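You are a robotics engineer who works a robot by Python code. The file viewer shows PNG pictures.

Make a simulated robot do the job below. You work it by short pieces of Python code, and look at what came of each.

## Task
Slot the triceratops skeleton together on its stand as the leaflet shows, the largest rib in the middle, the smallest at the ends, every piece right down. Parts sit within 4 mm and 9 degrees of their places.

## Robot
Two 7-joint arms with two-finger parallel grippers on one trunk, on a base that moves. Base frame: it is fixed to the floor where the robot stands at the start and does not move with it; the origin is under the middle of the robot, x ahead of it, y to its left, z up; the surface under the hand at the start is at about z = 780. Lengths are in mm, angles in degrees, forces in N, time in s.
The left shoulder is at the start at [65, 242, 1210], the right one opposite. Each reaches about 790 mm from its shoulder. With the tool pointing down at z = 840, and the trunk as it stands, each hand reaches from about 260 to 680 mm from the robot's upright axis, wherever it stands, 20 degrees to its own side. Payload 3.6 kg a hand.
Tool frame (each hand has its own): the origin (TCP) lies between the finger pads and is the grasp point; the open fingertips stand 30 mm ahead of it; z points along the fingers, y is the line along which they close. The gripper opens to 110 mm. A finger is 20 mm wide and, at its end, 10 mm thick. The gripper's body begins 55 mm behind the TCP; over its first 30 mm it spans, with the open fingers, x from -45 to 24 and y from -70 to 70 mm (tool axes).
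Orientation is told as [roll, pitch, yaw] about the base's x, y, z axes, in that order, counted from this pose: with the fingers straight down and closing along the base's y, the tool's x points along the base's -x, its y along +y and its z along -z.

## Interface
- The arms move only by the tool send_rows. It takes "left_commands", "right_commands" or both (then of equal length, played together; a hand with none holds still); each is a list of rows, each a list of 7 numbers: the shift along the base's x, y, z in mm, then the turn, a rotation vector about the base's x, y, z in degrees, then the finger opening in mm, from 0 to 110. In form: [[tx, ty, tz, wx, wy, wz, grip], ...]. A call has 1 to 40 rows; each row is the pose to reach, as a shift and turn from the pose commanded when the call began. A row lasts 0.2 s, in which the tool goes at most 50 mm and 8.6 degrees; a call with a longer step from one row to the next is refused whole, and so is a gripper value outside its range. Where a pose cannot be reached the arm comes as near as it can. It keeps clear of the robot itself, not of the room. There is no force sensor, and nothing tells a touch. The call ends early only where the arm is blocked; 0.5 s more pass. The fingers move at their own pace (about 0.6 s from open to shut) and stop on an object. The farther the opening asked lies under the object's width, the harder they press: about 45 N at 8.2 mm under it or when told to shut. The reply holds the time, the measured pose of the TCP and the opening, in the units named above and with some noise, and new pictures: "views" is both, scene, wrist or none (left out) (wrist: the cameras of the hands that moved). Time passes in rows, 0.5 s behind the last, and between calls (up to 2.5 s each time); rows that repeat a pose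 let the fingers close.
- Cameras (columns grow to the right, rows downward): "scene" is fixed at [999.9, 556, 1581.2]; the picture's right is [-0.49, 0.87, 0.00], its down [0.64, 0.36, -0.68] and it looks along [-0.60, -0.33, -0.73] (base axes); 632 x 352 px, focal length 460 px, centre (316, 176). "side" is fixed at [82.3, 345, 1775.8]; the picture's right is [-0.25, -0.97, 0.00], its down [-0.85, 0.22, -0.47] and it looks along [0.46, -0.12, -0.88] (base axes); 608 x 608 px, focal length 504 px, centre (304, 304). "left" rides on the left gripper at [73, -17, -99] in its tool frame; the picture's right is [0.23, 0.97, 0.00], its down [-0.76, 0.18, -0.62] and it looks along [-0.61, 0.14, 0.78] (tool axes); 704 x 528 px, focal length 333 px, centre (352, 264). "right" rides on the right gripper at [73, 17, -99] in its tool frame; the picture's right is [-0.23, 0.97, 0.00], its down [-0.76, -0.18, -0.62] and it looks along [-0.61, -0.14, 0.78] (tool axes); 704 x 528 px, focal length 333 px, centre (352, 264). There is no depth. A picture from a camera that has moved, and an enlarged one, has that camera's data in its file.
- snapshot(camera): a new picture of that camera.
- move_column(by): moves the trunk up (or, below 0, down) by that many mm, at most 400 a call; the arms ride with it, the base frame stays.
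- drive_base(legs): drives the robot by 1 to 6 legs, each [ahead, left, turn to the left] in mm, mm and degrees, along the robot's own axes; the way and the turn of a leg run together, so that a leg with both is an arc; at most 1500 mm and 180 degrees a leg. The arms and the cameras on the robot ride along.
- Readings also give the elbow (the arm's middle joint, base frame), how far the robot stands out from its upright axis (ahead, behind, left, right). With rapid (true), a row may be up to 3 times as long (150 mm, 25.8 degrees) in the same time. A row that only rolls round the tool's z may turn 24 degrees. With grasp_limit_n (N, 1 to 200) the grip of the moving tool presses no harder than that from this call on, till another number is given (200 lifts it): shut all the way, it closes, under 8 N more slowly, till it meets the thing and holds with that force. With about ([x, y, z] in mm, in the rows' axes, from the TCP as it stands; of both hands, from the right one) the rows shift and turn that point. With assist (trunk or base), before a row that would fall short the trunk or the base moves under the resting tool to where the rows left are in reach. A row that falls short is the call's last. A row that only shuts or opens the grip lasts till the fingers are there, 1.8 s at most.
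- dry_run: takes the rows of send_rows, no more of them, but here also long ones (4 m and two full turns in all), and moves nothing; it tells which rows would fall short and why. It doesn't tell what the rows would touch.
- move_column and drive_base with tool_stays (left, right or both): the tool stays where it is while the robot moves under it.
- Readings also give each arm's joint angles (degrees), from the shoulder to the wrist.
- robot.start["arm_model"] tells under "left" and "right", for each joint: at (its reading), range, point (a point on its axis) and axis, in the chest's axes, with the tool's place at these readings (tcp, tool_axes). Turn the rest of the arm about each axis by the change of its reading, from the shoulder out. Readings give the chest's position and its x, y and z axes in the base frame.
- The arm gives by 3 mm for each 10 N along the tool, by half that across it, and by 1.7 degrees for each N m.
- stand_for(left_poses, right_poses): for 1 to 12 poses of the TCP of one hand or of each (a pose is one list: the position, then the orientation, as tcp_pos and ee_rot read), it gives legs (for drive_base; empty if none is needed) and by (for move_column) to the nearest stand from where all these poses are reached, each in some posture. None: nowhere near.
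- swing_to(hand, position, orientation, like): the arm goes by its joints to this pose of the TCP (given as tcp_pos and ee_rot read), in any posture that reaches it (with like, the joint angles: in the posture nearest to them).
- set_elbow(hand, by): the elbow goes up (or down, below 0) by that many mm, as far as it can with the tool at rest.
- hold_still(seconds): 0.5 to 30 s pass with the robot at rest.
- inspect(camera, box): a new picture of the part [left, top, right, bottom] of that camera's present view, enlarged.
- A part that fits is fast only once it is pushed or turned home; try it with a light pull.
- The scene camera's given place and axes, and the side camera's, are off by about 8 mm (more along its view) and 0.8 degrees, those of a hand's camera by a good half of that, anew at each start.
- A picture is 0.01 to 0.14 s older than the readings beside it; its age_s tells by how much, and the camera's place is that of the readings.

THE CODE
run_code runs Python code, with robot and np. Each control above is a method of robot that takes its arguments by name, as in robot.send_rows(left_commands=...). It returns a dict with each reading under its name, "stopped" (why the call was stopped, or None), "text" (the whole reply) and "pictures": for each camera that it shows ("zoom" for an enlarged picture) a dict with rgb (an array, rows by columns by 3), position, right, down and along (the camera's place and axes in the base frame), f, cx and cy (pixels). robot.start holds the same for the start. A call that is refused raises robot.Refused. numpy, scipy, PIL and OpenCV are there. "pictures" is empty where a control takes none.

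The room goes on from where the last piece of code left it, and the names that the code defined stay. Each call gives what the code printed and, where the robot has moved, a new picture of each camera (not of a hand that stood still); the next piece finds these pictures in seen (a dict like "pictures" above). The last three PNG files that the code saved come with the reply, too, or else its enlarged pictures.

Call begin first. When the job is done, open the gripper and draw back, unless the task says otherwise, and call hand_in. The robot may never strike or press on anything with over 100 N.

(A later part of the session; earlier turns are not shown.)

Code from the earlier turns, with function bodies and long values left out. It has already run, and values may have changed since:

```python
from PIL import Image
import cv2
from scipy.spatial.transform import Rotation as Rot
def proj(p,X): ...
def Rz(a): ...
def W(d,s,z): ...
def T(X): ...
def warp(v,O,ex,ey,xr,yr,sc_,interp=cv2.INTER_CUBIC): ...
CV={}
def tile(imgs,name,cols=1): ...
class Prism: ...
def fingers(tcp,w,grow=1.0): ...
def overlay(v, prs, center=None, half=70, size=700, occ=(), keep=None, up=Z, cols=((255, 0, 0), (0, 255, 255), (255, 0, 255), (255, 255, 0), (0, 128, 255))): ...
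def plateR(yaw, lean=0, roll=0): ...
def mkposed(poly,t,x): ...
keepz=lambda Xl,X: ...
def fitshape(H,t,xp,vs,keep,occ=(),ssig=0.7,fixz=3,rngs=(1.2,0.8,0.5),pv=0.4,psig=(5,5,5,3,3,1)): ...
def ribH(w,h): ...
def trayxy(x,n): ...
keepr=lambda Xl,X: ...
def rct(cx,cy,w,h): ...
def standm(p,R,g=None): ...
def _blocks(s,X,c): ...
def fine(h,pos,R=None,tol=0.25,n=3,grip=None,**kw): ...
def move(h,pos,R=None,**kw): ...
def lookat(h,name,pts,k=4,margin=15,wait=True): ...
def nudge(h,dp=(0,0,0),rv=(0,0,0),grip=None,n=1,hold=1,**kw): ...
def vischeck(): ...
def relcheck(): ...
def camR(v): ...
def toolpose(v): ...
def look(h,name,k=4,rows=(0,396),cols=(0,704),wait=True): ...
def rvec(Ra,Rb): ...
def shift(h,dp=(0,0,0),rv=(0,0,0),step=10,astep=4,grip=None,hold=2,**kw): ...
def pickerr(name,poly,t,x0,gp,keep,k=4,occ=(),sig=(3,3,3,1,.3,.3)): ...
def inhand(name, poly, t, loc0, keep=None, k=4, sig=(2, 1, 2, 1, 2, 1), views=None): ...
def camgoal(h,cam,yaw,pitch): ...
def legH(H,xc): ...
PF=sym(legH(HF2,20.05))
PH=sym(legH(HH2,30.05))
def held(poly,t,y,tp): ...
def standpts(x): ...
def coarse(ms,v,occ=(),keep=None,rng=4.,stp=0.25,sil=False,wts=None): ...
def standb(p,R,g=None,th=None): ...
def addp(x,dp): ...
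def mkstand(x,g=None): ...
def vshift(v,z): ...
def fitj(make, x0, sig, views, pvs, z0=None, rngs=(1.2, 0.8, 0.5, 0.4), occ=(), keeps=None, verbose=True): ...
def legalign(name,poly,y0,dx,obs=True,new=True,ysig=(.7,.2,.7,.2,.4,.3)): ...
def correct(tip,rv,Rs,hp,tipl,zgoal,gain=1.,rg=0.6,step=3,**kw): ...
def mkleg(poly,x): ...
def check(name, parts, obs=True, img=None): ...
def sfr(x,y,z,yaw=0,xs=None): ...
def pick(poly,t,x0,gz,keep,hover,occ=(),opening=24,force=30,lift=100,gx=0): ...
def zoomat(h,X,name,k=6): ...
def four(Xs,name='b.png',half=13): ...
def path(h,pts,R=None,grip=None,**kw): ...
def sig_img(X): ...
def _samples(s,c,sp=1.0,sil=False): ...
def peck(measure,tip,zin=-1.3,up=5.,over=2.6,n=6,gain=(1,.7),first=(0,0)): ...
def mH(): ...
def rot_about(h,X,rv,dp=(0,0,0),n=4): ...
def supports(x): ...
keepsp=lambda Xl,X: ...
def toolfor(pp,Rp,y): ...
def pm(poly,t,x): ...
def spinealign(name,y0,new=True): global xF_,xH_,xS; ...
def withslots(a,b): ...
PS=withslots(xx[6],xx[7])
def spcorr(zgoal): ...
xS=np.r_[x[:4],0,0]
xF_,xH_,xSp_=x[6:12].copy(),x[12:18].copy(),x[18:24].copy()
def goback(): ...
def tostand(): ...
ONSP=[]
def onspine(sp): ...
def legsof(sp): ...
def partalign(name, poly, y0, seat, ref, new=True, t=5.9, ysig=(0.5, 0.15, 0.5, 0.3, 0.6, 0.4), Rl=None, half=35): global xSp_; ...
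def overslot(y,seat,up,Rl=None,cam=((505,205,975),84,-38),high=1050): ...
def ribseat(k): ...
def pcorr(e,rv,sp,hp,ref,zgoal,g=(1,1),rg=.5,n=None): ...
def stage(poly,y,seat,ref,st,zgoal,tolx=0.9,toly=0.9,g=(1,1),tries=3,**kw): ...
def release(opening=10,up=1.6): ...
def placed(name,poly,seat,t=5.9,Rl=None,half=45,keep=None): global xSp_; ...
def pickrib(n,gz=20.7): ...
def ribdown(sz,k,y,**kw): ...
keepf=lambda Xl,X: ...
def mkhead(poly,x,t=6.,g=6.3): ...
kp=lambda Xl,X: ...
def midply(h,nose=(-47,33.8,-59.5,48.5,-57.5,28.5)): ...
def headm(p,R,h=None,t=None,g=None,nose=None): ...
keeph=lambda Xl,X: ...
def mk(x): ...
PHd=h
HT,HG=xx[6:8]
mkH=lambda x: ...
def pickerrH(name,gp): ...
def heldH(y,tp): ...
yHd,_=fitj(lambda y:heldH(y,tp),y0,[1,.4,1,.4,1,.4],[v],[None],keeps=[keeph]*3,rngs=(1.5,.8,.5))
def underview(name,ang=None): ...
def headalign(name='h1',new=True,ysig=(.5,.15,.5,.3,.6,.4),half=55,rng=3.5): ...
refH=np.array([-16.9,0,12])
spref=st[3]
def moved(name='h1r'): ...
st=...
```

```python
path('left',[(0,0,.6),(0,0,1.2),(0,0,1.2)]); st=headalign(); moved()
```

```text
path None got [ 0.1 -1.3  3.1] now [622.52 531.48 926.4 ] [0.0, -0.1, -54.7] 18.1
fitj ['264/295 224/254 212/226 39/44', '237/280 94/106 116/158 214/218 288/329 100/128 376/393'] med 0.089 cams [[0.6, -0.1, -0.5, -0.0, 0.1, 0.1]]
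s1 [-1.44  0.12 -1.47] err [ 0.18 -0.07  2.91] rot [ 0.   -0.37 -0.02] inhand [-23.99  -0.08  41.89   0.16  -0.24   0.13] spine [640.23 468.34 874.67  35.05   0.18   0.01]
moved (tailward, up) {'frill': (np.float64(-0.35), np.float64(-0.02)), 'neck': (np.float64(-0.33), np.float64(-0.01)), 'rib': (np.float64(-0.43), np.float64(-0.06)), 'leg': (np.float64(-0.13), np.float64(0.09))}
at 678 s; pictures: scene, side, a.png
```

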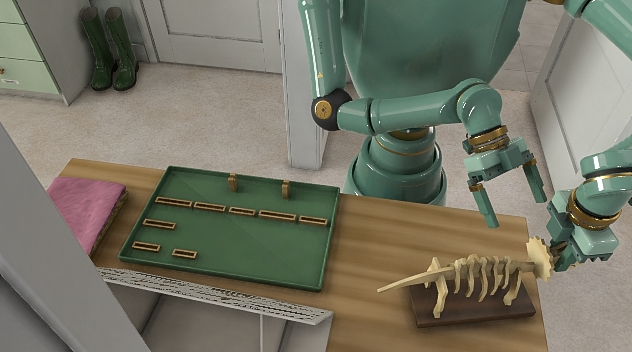

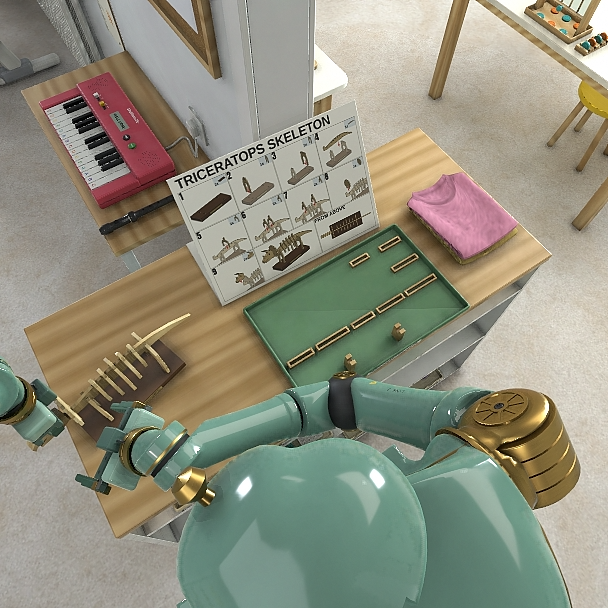

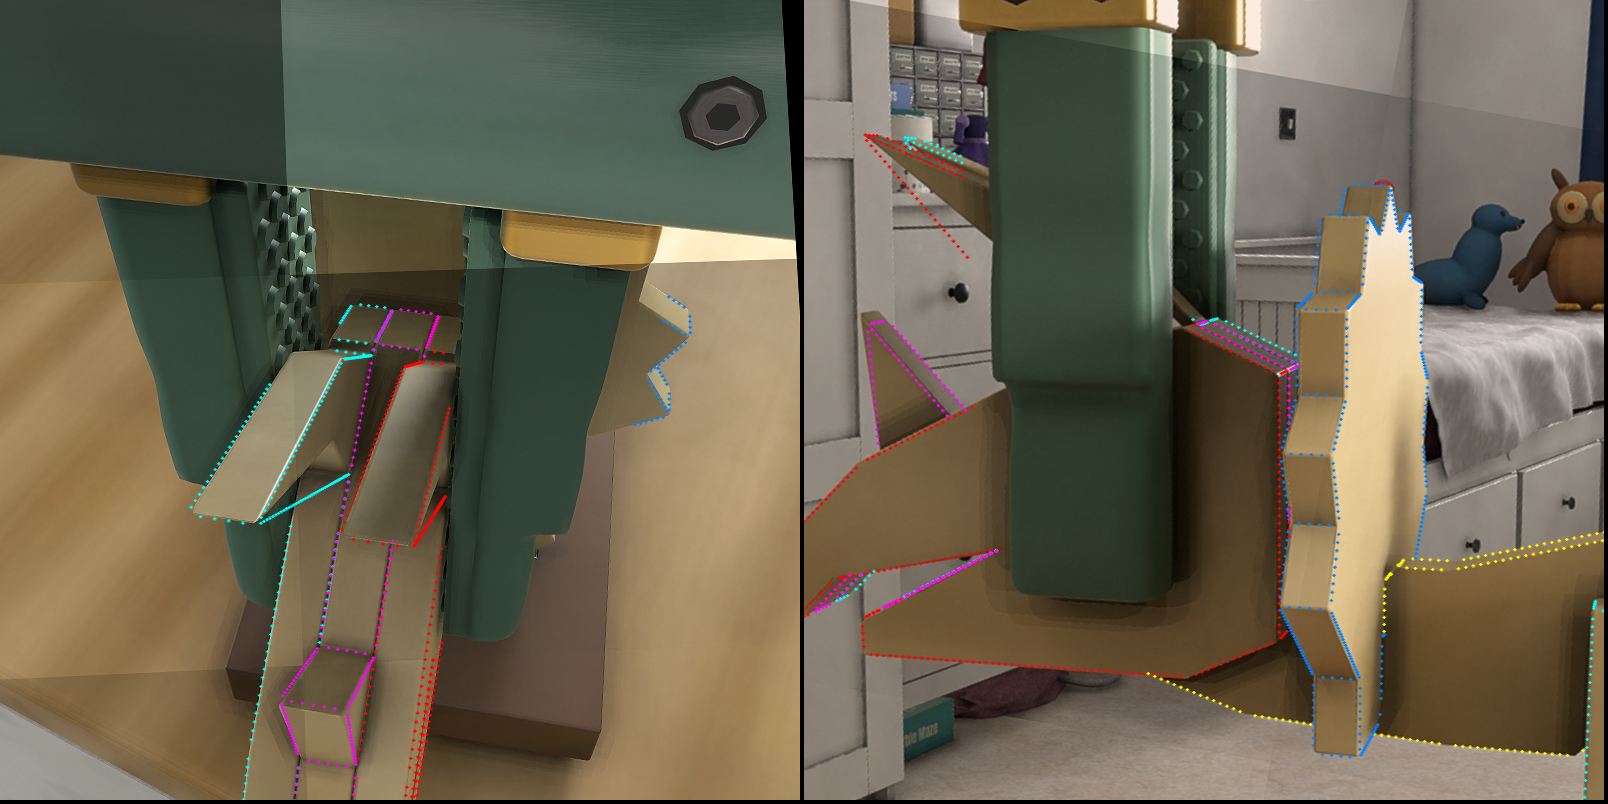

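```python
shift('left',grip=23,hold=4); shift('left',grip=34,hold=5)
st=headalign(ysig=(2,1,3,2,3,2)); moved()
```

```text
left cmd [0. 0. 0.] got [-0.03 -0.09 -0.1 ] now [622.55 531.26 926.3 ] [0.0, 0.2, -54.8] w 22.6
left cmd [0. 0. 0.] got [-0.09  0.03 -0.2 ] now [622.45 531.3  926.1 ] [0.0, 0.2, -54.8] w 33.6
fitj ['372/397 251/285 202/224 6/7 35/42', '232/280 97/108 128/161 206/207 302/329 92/126 385/388'] med 0.09 cams [[0.8, 0.5, -0.8, 0.0, 0.1, 0.1]]
s1 [-2.18  0.79 -1.56] err [ 0.47 -0.06  2.84] rot [-0.1  -1.64 -0.02] inhand [-25.24   0.06  41.48   0.13  -2.02   0.26] spine [640.85 468.59 874.18  35.02   0.05   0.06]
moved (tailward, up) {'frill': (np.float64(-0.03), np.float64(-0.21)), 'neck': (np.float64(-0.02), np.float64(-0.19)), 'rib': (np.float64(-0.09), np.float64(-0.12)), 'leg': (np.float64(-0.02), np.float64(-0.05))}
at 682 s; pictures: scene, left, side, a.png
```

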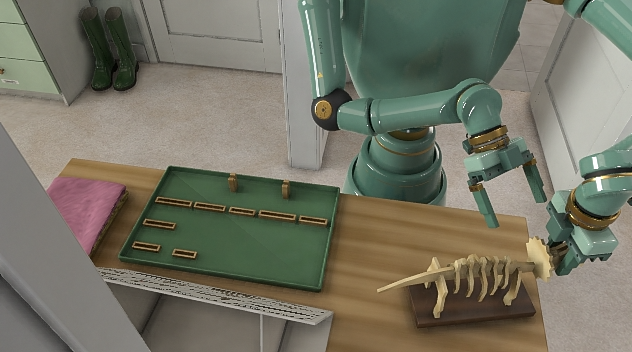

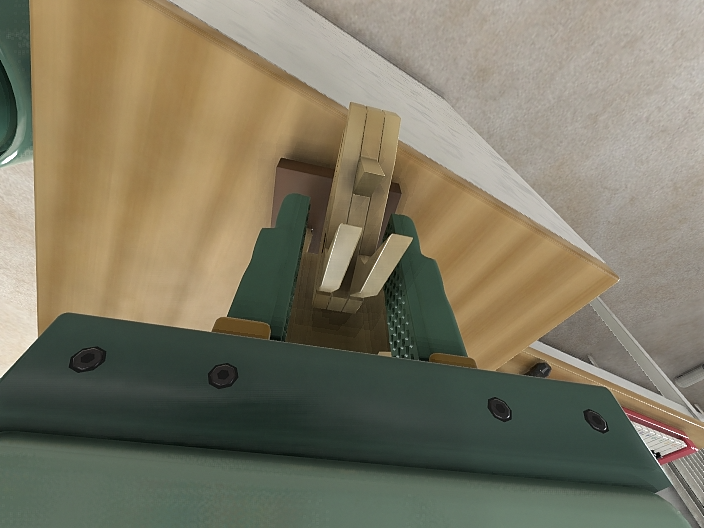

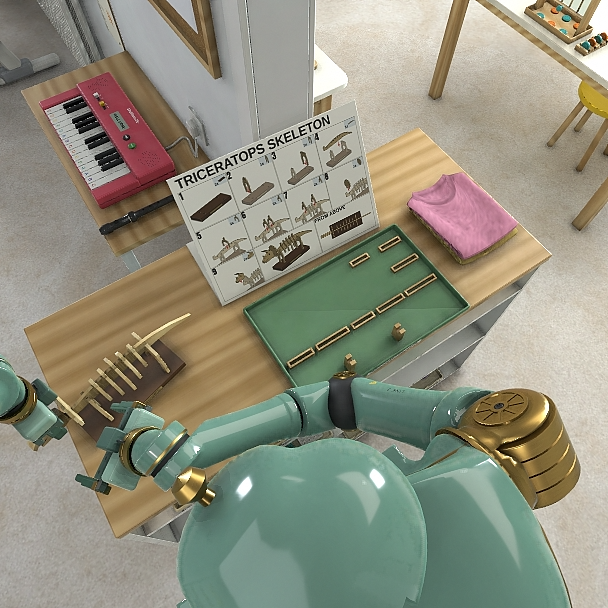

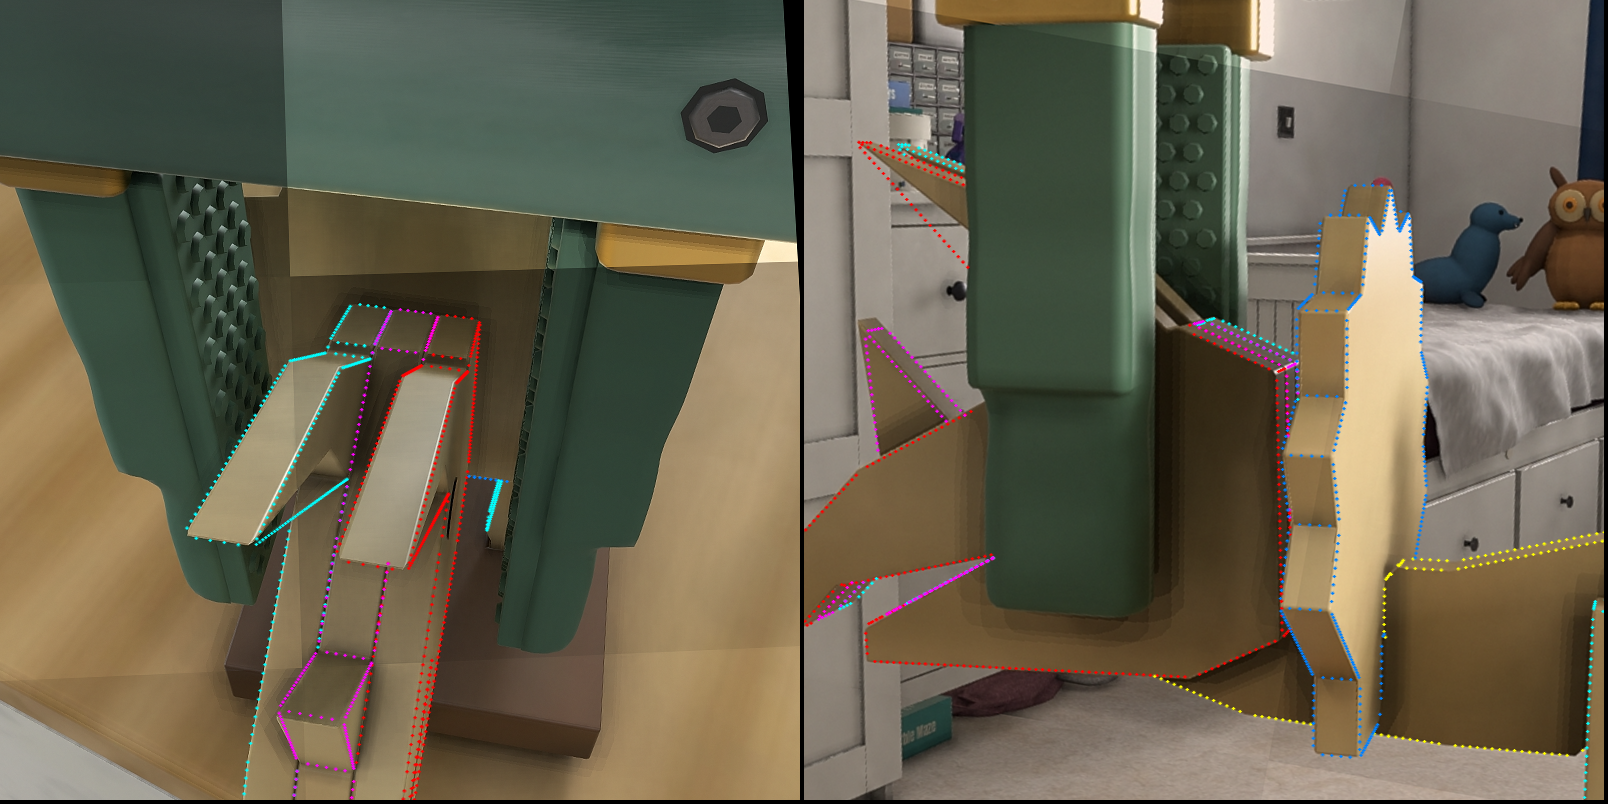

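```python
hpose=(st[3].l(st[4].p),st[3].R.T@st[4].R); print(hpose[0])
shift('left',grip=44,hold=3); shift('left',[0,0,30],step=6); shift('left',[0,0,60],step=15)
vr=look('right','h1r',k=4,rows=(40,380),cols=(150,520)); moved()
sp=st[3]; hm=headm(st[4].p,st[4].R)
tile([overlay('h1r',hm+[sp],sp.w([-50,0,20]),(75,70),1400,keep=lambda Xl,X:X[:,2]>2000)],'a.png')
```

```text
[-41.49  -0.09   8.83]
left cmd [0. 0. 0.] got [-0.09  0.03 -0.1 ] now [622.36 531.33 926.  ] [-0.1, 0.2, -54.8] w 43.8
left cmd [ 0.  0. 30.] got [-0.05  0.76 30.8 ] now [622.31 532.09 956.8 ] [0.0, 0.2, -54.8] w 43.8
left cmd [ 0.  0. 60.] got [-0.63  0.01 59.9 ] now [ 621.68  532.1  1016.7 ] [-0.1, 0.2, -54.8] w 43.8
moved (tailward, up) {'frill': (np.float64(-0.03), np.float64(-0.21)), 'neck': (np.float64(0.11), np.float64(-0.19)), 'rib': (np.float64(-0.08), np.float64(-0.13)), 'leg': (np.float64(-0.01), np.float64(-0.05))}
at 686 s; pictures: scene, left, side, a.png
```

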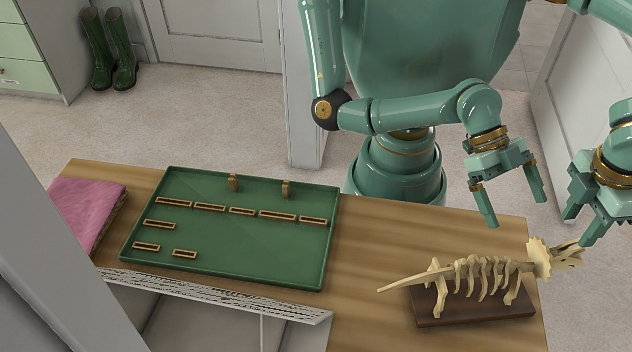

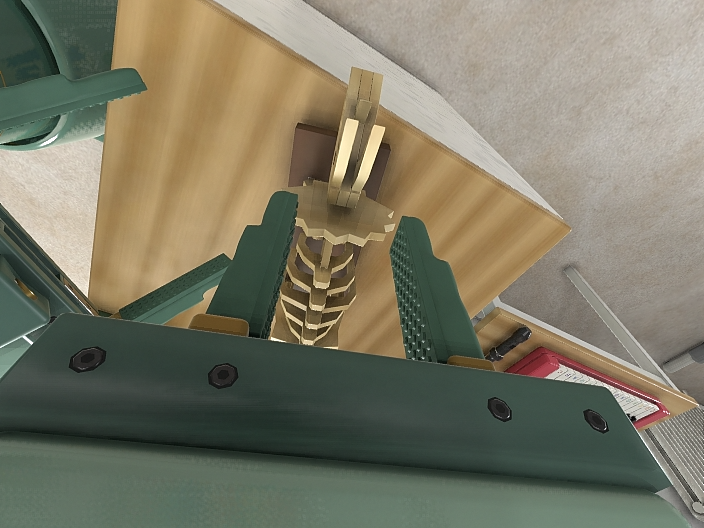

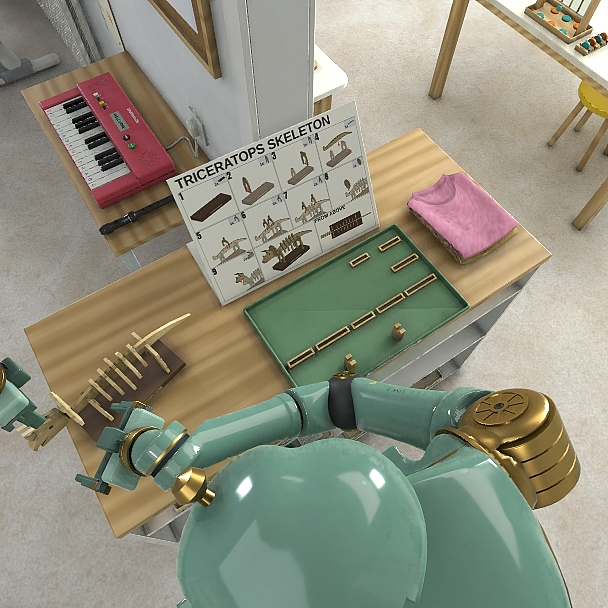

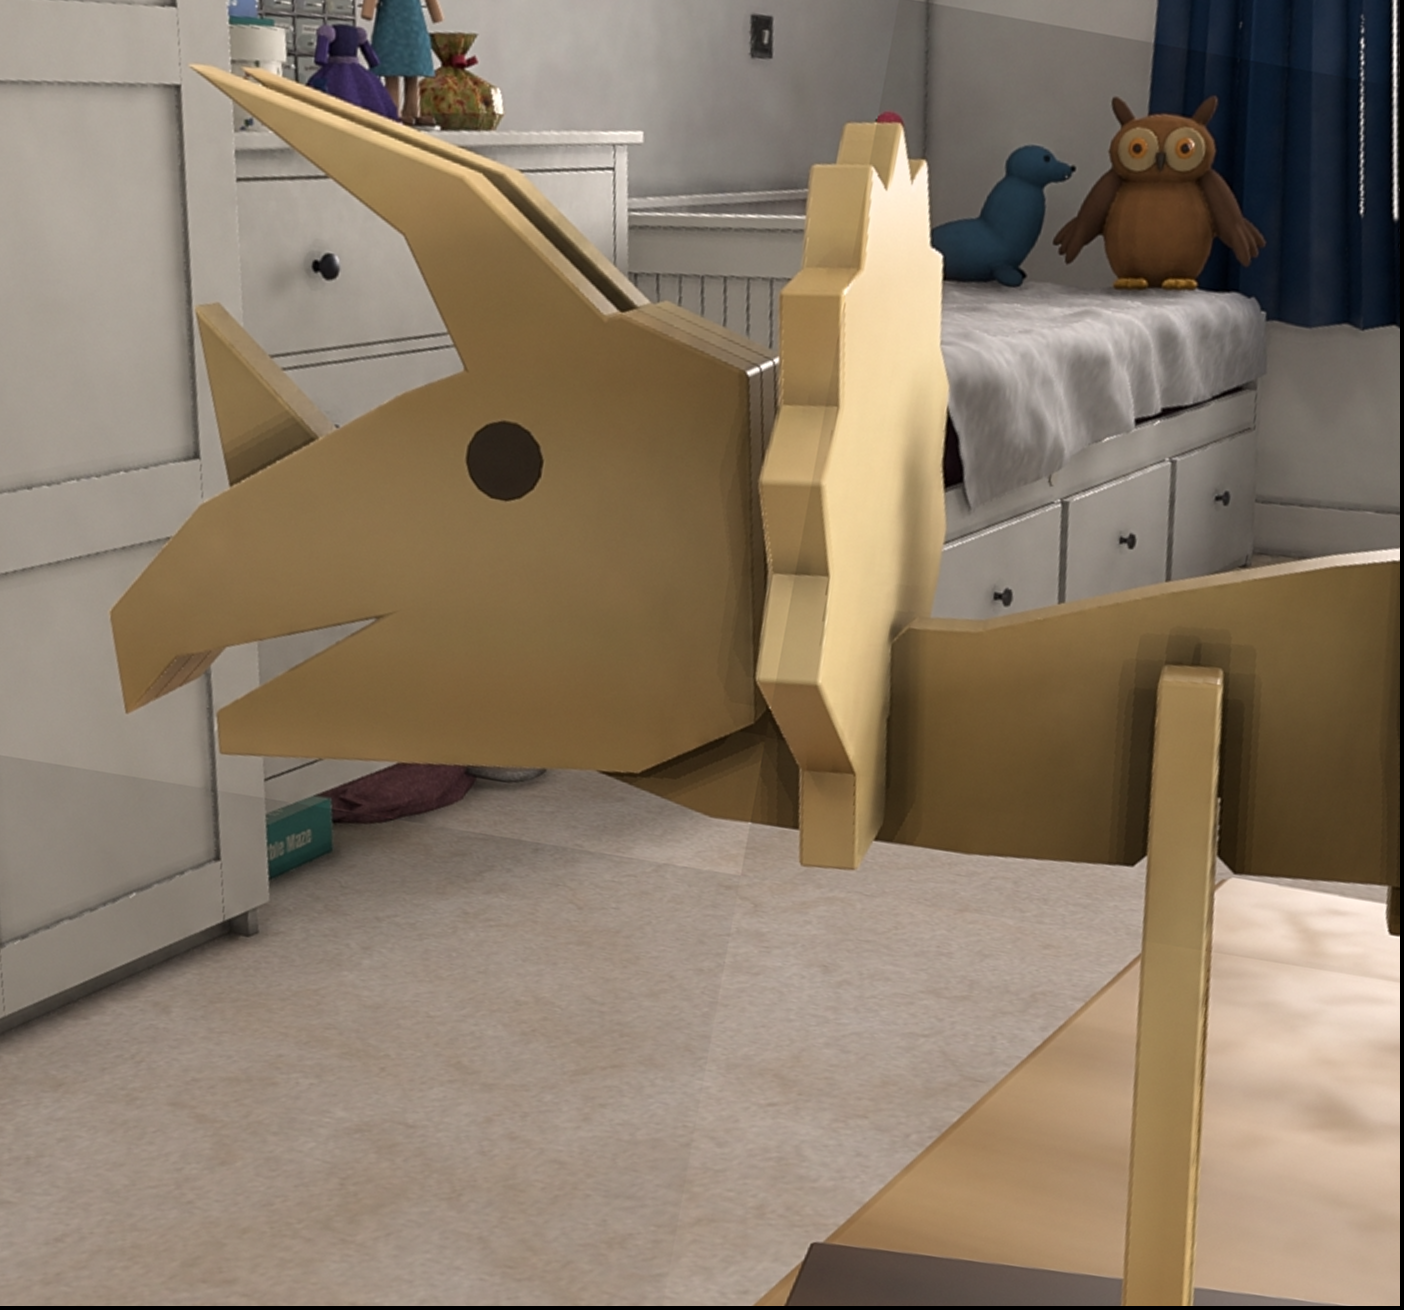

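```python
move('left',W(600,520,1060),quiet=True)
move('left',W(545,430,1060),[0,0,-71.3],grip=110,quiet=True)
pc,Rc=camgoal('right',W(420,350,975),68,-42); print(T(pc),pm(PS,5.9,xSp_).l(pc)); move('right',pc,Rc,quiet=True)
vl=look('left','fl',k=4,rows=(0,340)); vr=look('right','fr',k=4,rows=(0,360),wait=False)
Image.fromarray(np.ascontiguousarray(vr['rgb'][::-1,::-1])).resize((1900,int(1900*vr['rgb'].shape[0]/vr['rgb'].shape[1]))).save('a.png')
print([k for k in CV.keys()])
```

```text
[509.9  424.36 949.88] [   6.45 -137.2    73.02]
['L0', 'L1', 'L2', 'L3', 'L4', 'L5', 'L6', 'R0', 'R1', 'R2', 'R3', 'R4', 'R5', 'R6', 'A1', 'A2', 'B1', 'B2', 'C1', 'C2', 'C3', 'g1', 'g', 'g2', 'g3', 'h1', 'o1', 'i1', 'i1r', 'k1', 'k1r', 'z1', 'z', 'k2', 'k2r', 'S1', 'S2', 'j1', 'j1r', 'k3', 'k3r', 'r1', 'r1r', 'q', 'qr', 'peg', 'H1', 'u1', 'u2', 'u3', 'h1r', 'href', 'fl', 'fr']
at 690 s; pictures: scene, right, left, side, a.png
```

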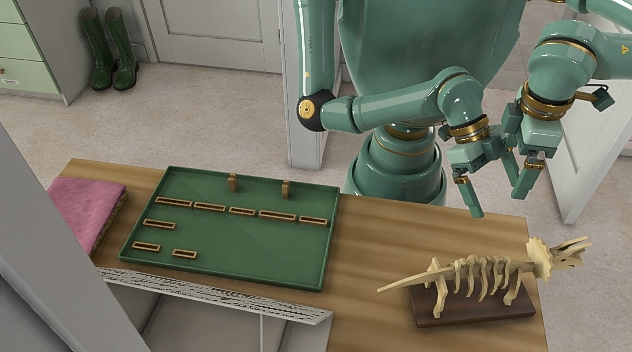

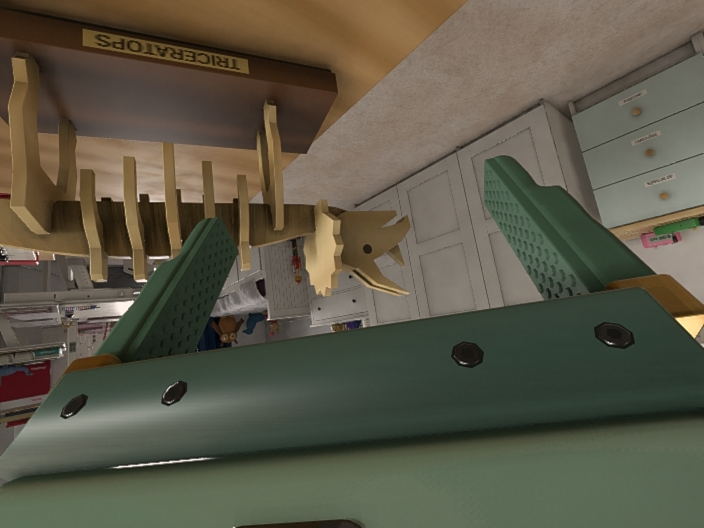

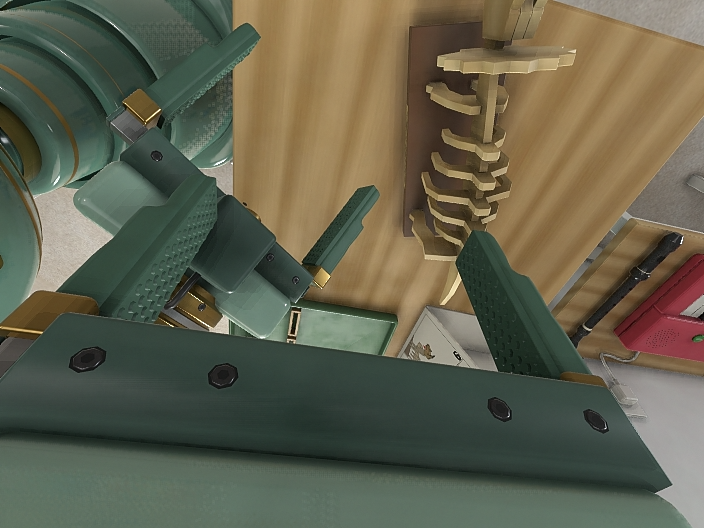

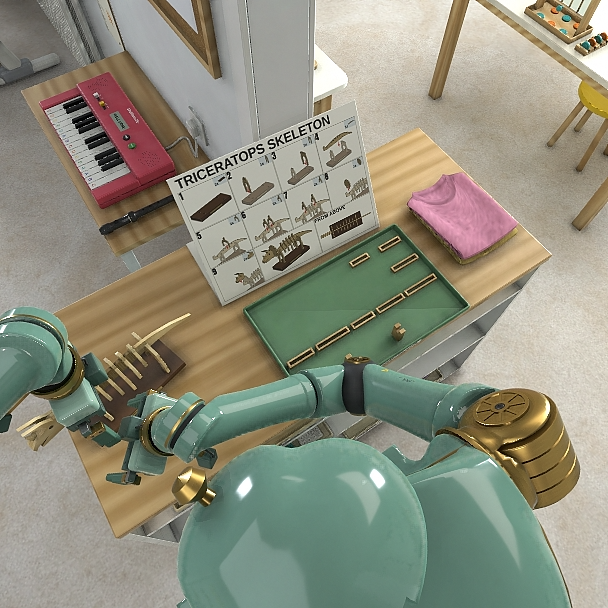

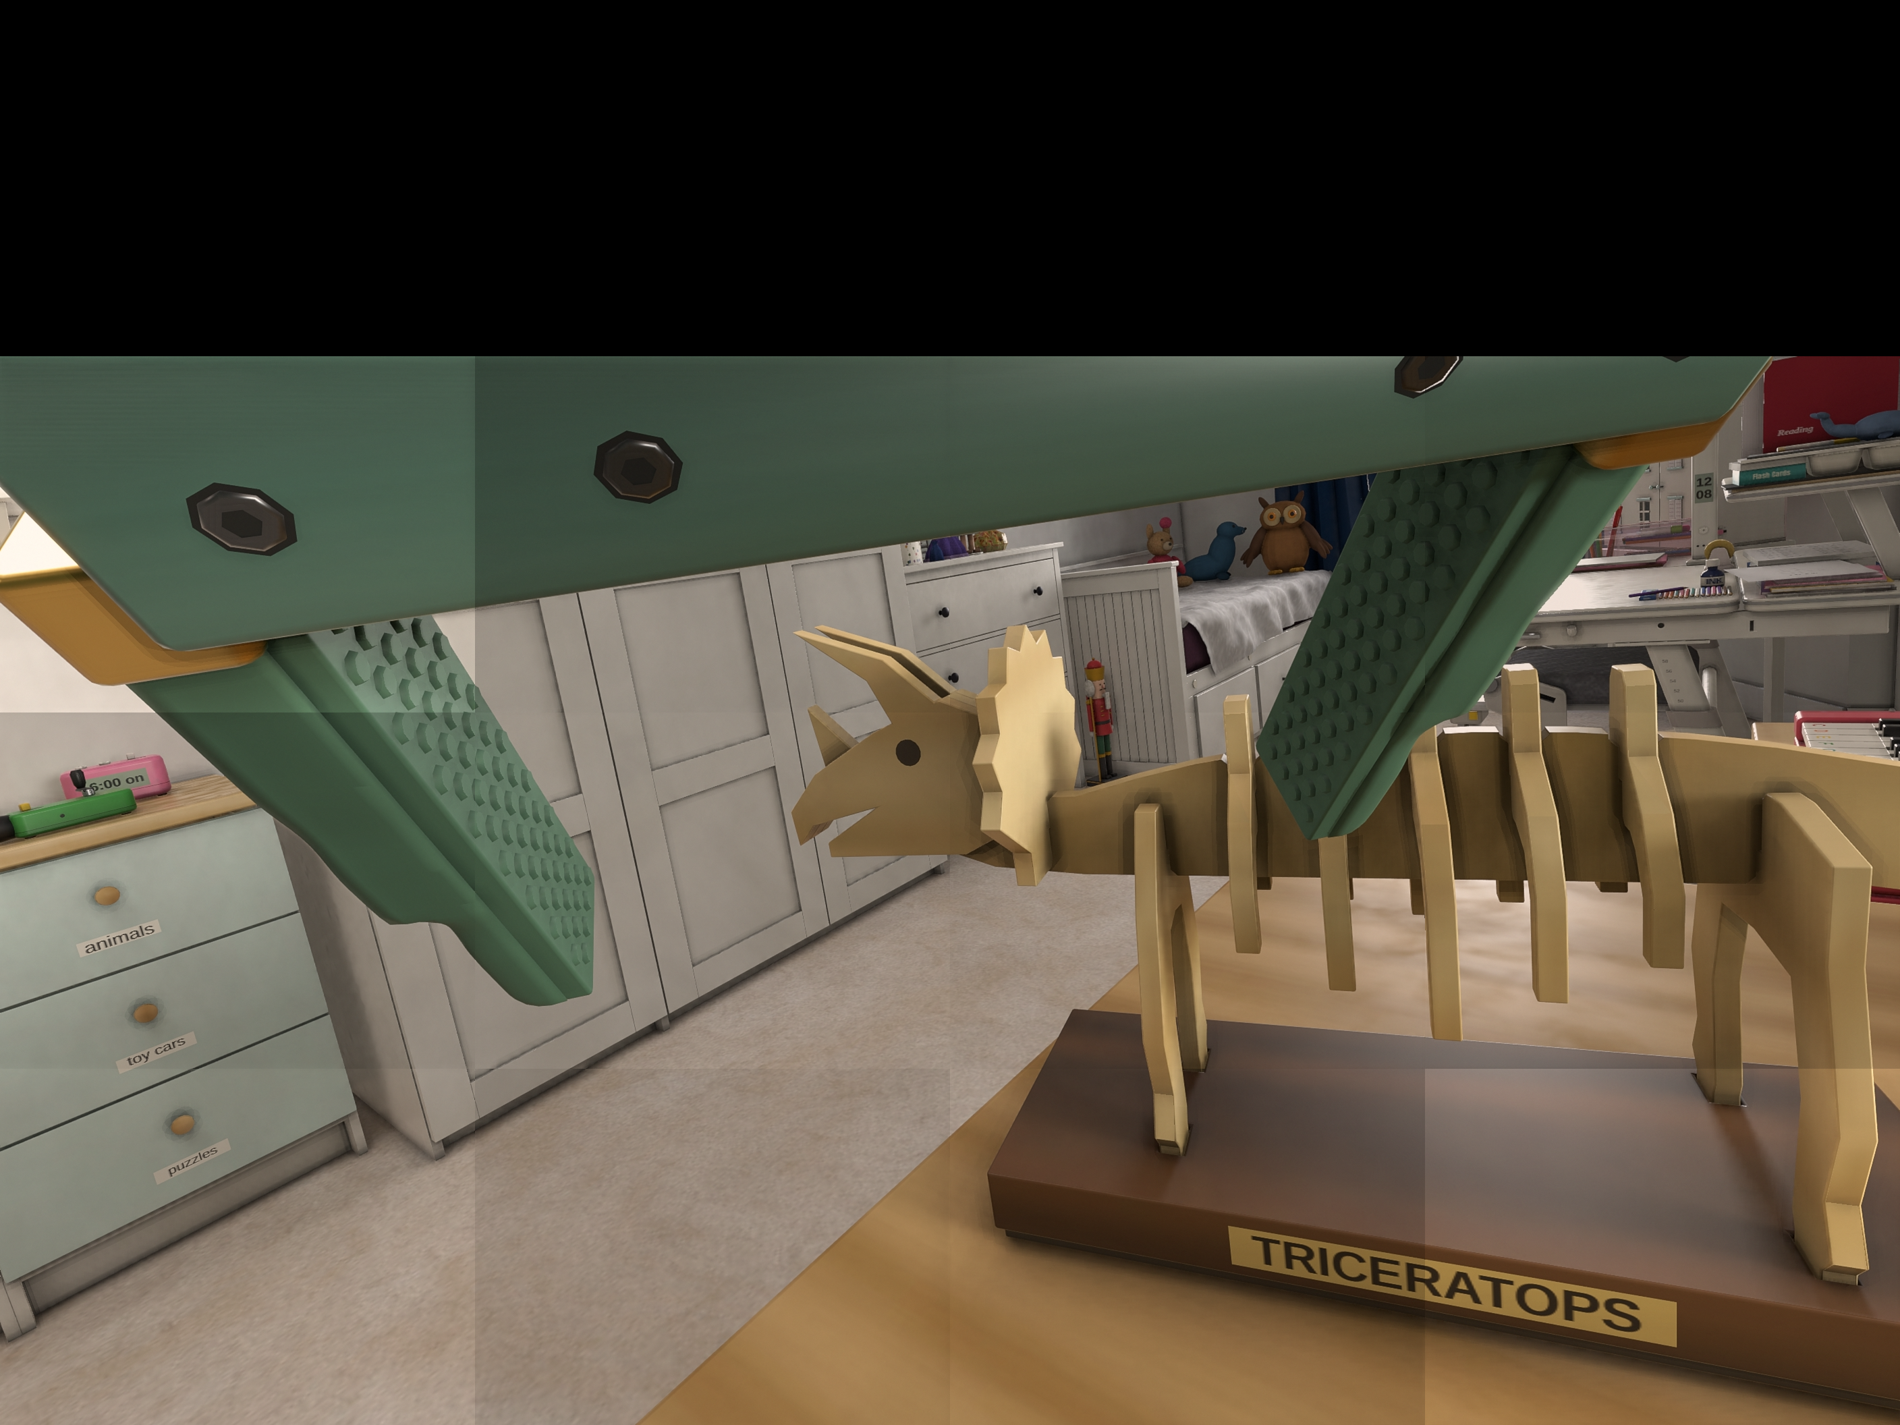

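```python
def allparts(x):
    stn=mkstand(x[:6]); sp0=pm(PS,5.9,x[6:12])
    def adj(pr,poly,q): return Prism(poly,5.9,pr.p+sp0.R@q[:3],sp0.R@Rot.from_rotvec(q[3:6],degrees=True).as_matrix()@sp0.R.T@pr.R)
    base_=legsof(sp0)+onspine(sp0); polys=[PF,PH]+[o[0] for o in ONSP]
    o=[adj(b,p,x[12+6*i:18+6*i]) for i,(b,p) in enumerate(zip(base_,polys))]
    q=x[60:66]; hd=headm(sp0.w(hpose[0]+q[:3]),sp0.R@Rot.from_rotvec(q[3:6],degrees=True).as_matrix()@hpose[1])
    return stn+[sp0]+o+hd
x0=np.r_[xS,xSp_,np.zeros(54)]; ms=allparts(x0); kz=lambda Xl,X:X[:,2]>xS[2]+1
views=[CV['fl'],CV['fr']]
ss=[coarse(ms[5:],v,rng=4,stp=.5,keep=kz) for v in views]; print(ss)
x,vs=fitj(allparts,x0,np.r_[1,1,.3,.5,.03,.03,2,2,2,2,2,2,[2,2,2,2,2,2]*9],views,[(1.5,.25),(1.5,.25)],z0=np.r_[x0,-ss[0],0,0,0,-ss[1],0,0,0],rngs=(2,1.2,.7),keeps=[None]*5+[kz]*9+[keeph]*3)
ms=allparts(x); Rs=plateR(*x[3:6]); print('stand',x[:6],'was',xS)
sp=ms[5]; print('spine in stand',Rs.T@(sp.p-W(*x[:3])),Rs.T@rvec(sp.R,Rs))
for nme,m in zip(['front','hind']+[o[4] for o in ONSP]+['head'],ms[6:15]):
    Rl=np.eye(3) if nme=='head' else Rz(90)
    print(nme,'in stand',(Rs.T@(m.p-W(*x[:3]))).round(1),'on spine',sp.l(m.p).round(1),'rot',(Rs.T@rvec(m.R,Rs@Rl)).round(1))
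print([np.round(ribseat(k),1) for k in range(1,6)] if True else '')
tile([overlay(vs[1],ms,sp.w([35,0,-10]),(165,105),1900,keep=lambda Xl,X:X[:,2]>x[2]-.3)],'a.png')
```

```text
[array([-0.73,  1.8 , -0.7 ]), array([-0.16,  0.47,  0.51])]
fitj ['5/21 1/16 36/41 11/24 498/543 342/410 278/285 376/416 331/360 257/274 274/294 139/141 295/352 73/89 41/45 38/40', '165/180 40/45 34/42 40/42 7/12 370/392 400/437 362/498 200/230 120/125 173/232 177/196 187/210 311/336 226/313 143/155 103/121'] med 0.087 cams [[-1.1, -0.4, -0.1, -0.2, -0.2, -0.1], [-0.1, 0.6, -0.8, -0.3, -0.1, 0.0]]
stand [641.81 466.46 802.81  35.35   0.     0.01] was [641.21 466.82 802.75  35.04   0.     0.  ]
spine in stand [-1.47 -1.55 73.2 ] [-0.05 -0.41 -0.59]
front in stand [-0.3 -1.5 94.8] on spine [ 1.3  0.  21.6] rot [ 0.1 -0.2 -0.5]
hind in stand [135.5  -3.1  95.8] on spine [137.1  -0.1  21.6] rot [ 0.2 -0.2 -0.5]
L in stand [ 67.5  -2.1 125.5] on spine [69.3  0.1 51.8] rot [ 0.  -0.  -0.5]
M1 in stand [ 46.3  -1.6 124.4] on spine [48.2  0.4 50.9] rot [-0.1 -0.1 -0.5]
M2 in stand [ 88.6  -2.7 125.4] on spine [90.4 -0.2 51.5] rot [-0.1 -0.3 -0.5]
S1 in stand [ 24.4  -2.  122. ] on spine [26.2 -0.2 48.6] rot [-0.  -0.2 -0.2]
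S2 in stand [110.4  -2.4 123.8] on spine [112.2   0.3  49.8] rot [-0.4 -0.3 -0.1]
frill in stand [-34.4  -1.4 147.3] on spine [-32.4  -0.2  74.4] rot [ 0.  -0.2 -0.3]
head in stand [-43.4  -1.2  82.3] on spine [-41.9  -0.1   9.4] rot [ 0.1 -2.3 -0.8]
[array([26.3,  0. , 48.6]), array([47.6,  0. , 51. ]), array([69.,  0., 52.]), array([90.4,  0. , 51.6]), array([111.8,   0. ,  49.7])]
at 690 s; pictures: a.png
```

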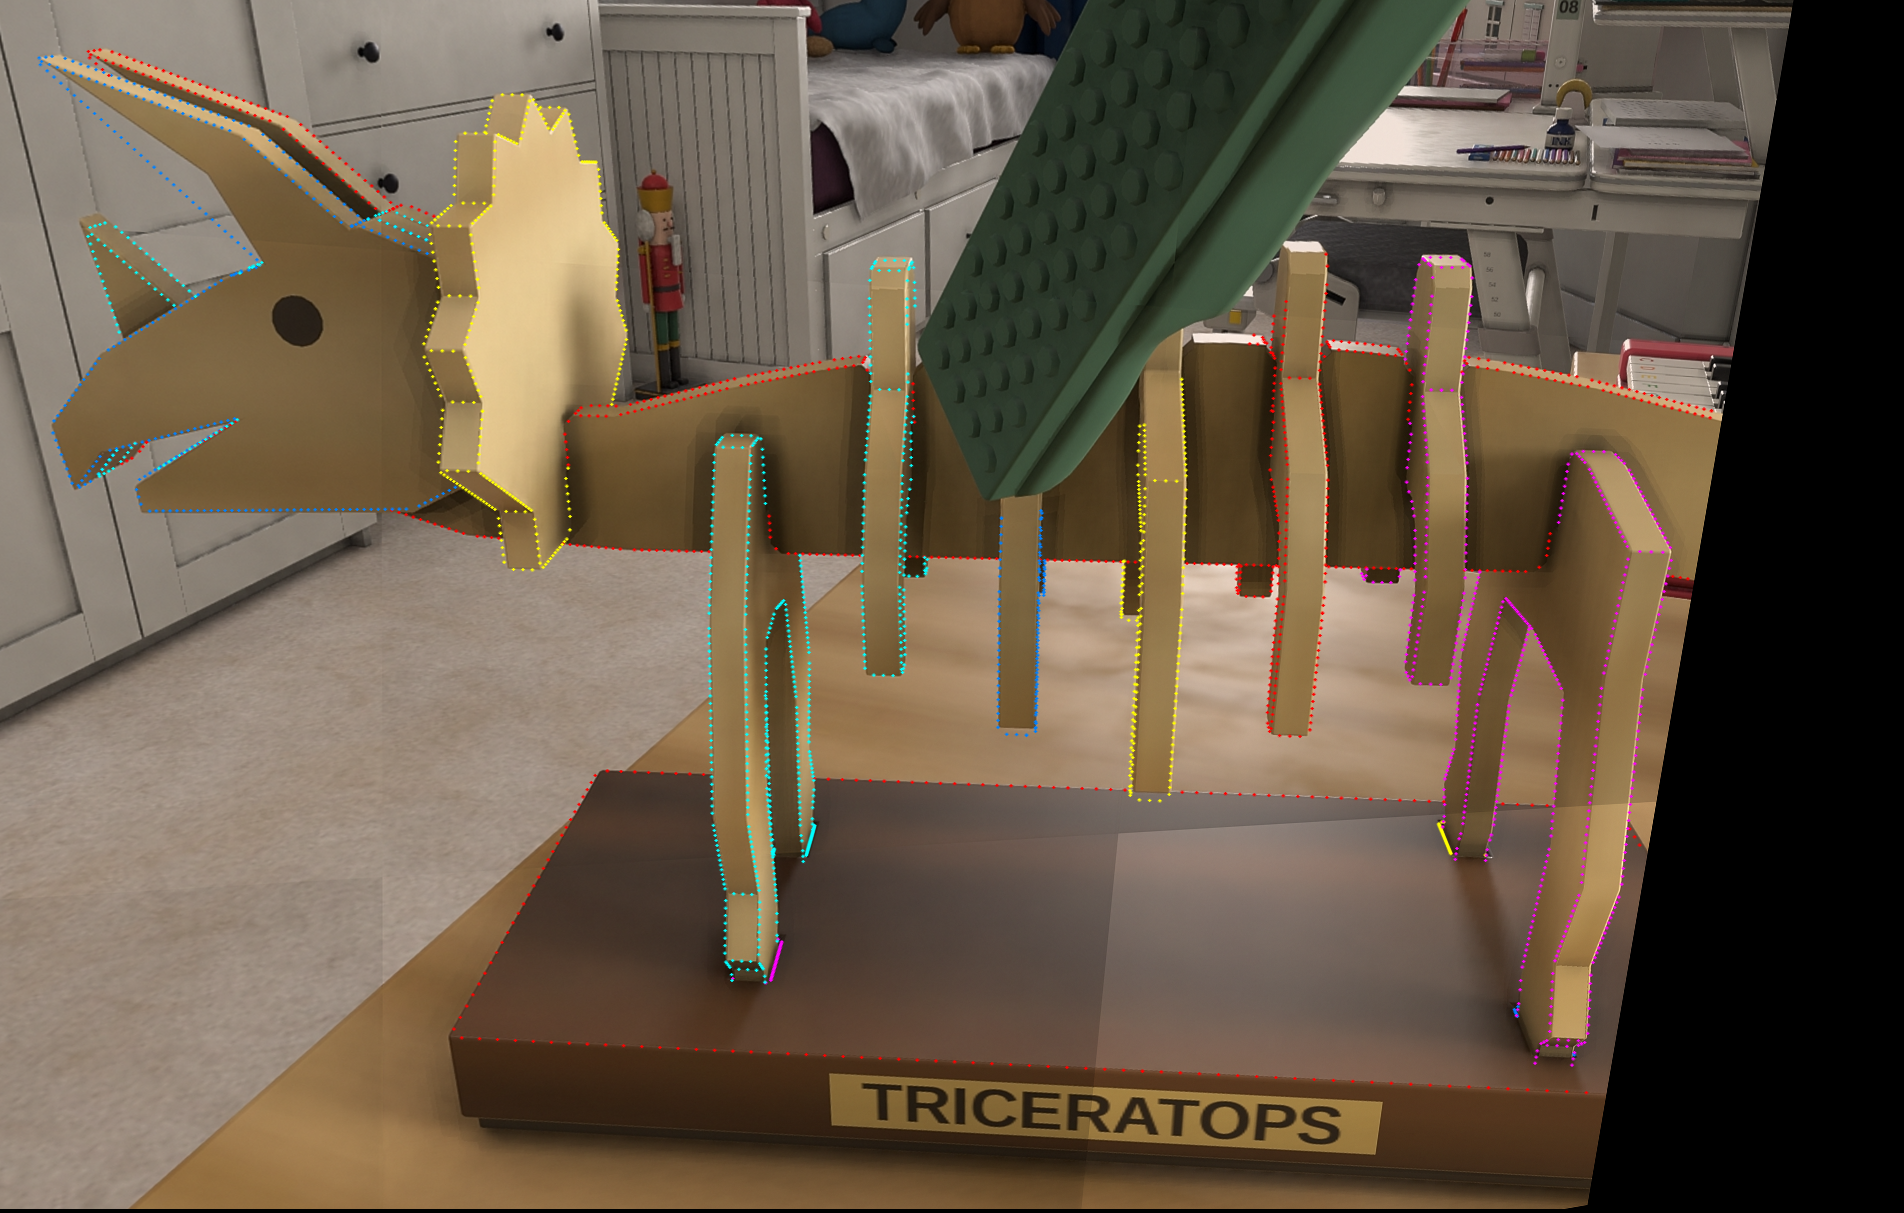

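```python
names=[n for n in globals() if n.startswith(('uv','vu','U','hu','vs','xu'))]
imgs=[]
for k in ['u1','u2','u3']:
    v=dict(CV[k]); tp=pose_=None
    lp=v['lp']; hp=held(PHd,HT,yHd,lp); hm=headm(hp.p,hp.R)
    s=coarse(hm,v,rng=5,keep=keeph)
    mk=lambda q:headm(hp.p,hp.R)
    _,vv=fitj(mk,np.zeros(1),[1],[v],[(3,.4)],z0=np.r_[0,-s,0,0,0],rngs=(2,1.2,.7,.5),keeps=[keeph]*3)
    v=vv[0]; c=hp.l(v['position']); print(k,c.round(1))
    xr,yr,sc=(-45,10),(-11,11),32
    im=warp(v,hp.w([0,0,20]),hp.R[:,0],hp.R[:,1],xr,yr,sc)[0].astype(np.float32)
    im=np.ascontiguousarray((255*np.clip(im/np.percentile(im,70),0,1)**0.5).astype(np.uint8))
    def onpl(P): P=np.array(P,float); t=(20-c[2])/(P[2]-c[2]); return c+(P-c)*t
    for P,col,lab in [((-24.2,0,31),(255,0,0),'f31'),((-24.2,0,34),(0,255,255),'f34'),((-9.7,0,31),(255,0,255),'r31')]:
        q=onpl(P); u=int((q[0]-xr[0])*sc); w=int((yr[1]-q[1])*sc)
        cv2.line(im,(u,w-170),(u,w-110),col,2); cv2.line(im,(u,w+110),(u,w+170),col,2); cv2.putText(im,lab,(u-20,w-180 if lab!='f34' else w+200),0,0.7,col,2)
    imgs.append(im[60:-60])
tile(imgs,'a.png')
```

```text
fitj ['90/95 273/278 72/72'] med 0.084 cams [[0.3, 0.8, 0.6, 0.2, -0.3, 0.2]]
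u1 [  84.6    2.9 -224. ]
fitj ['48/48 257/257 48/48'] med 0.055 cams [[1.1, 1.6, 1.4, 0.1, -0.1, 0.3]]
u2 [ -29.5    3.  -242.3]
fitj ['84/84 287/288 85/85'] med 0.062 cams [[-3.9, 1.5, 1.2, -0.0, -0.1, -0.4]]
u3 [ 168.1    2.9 -169.8]
at 690 s; pictures: a.png
```

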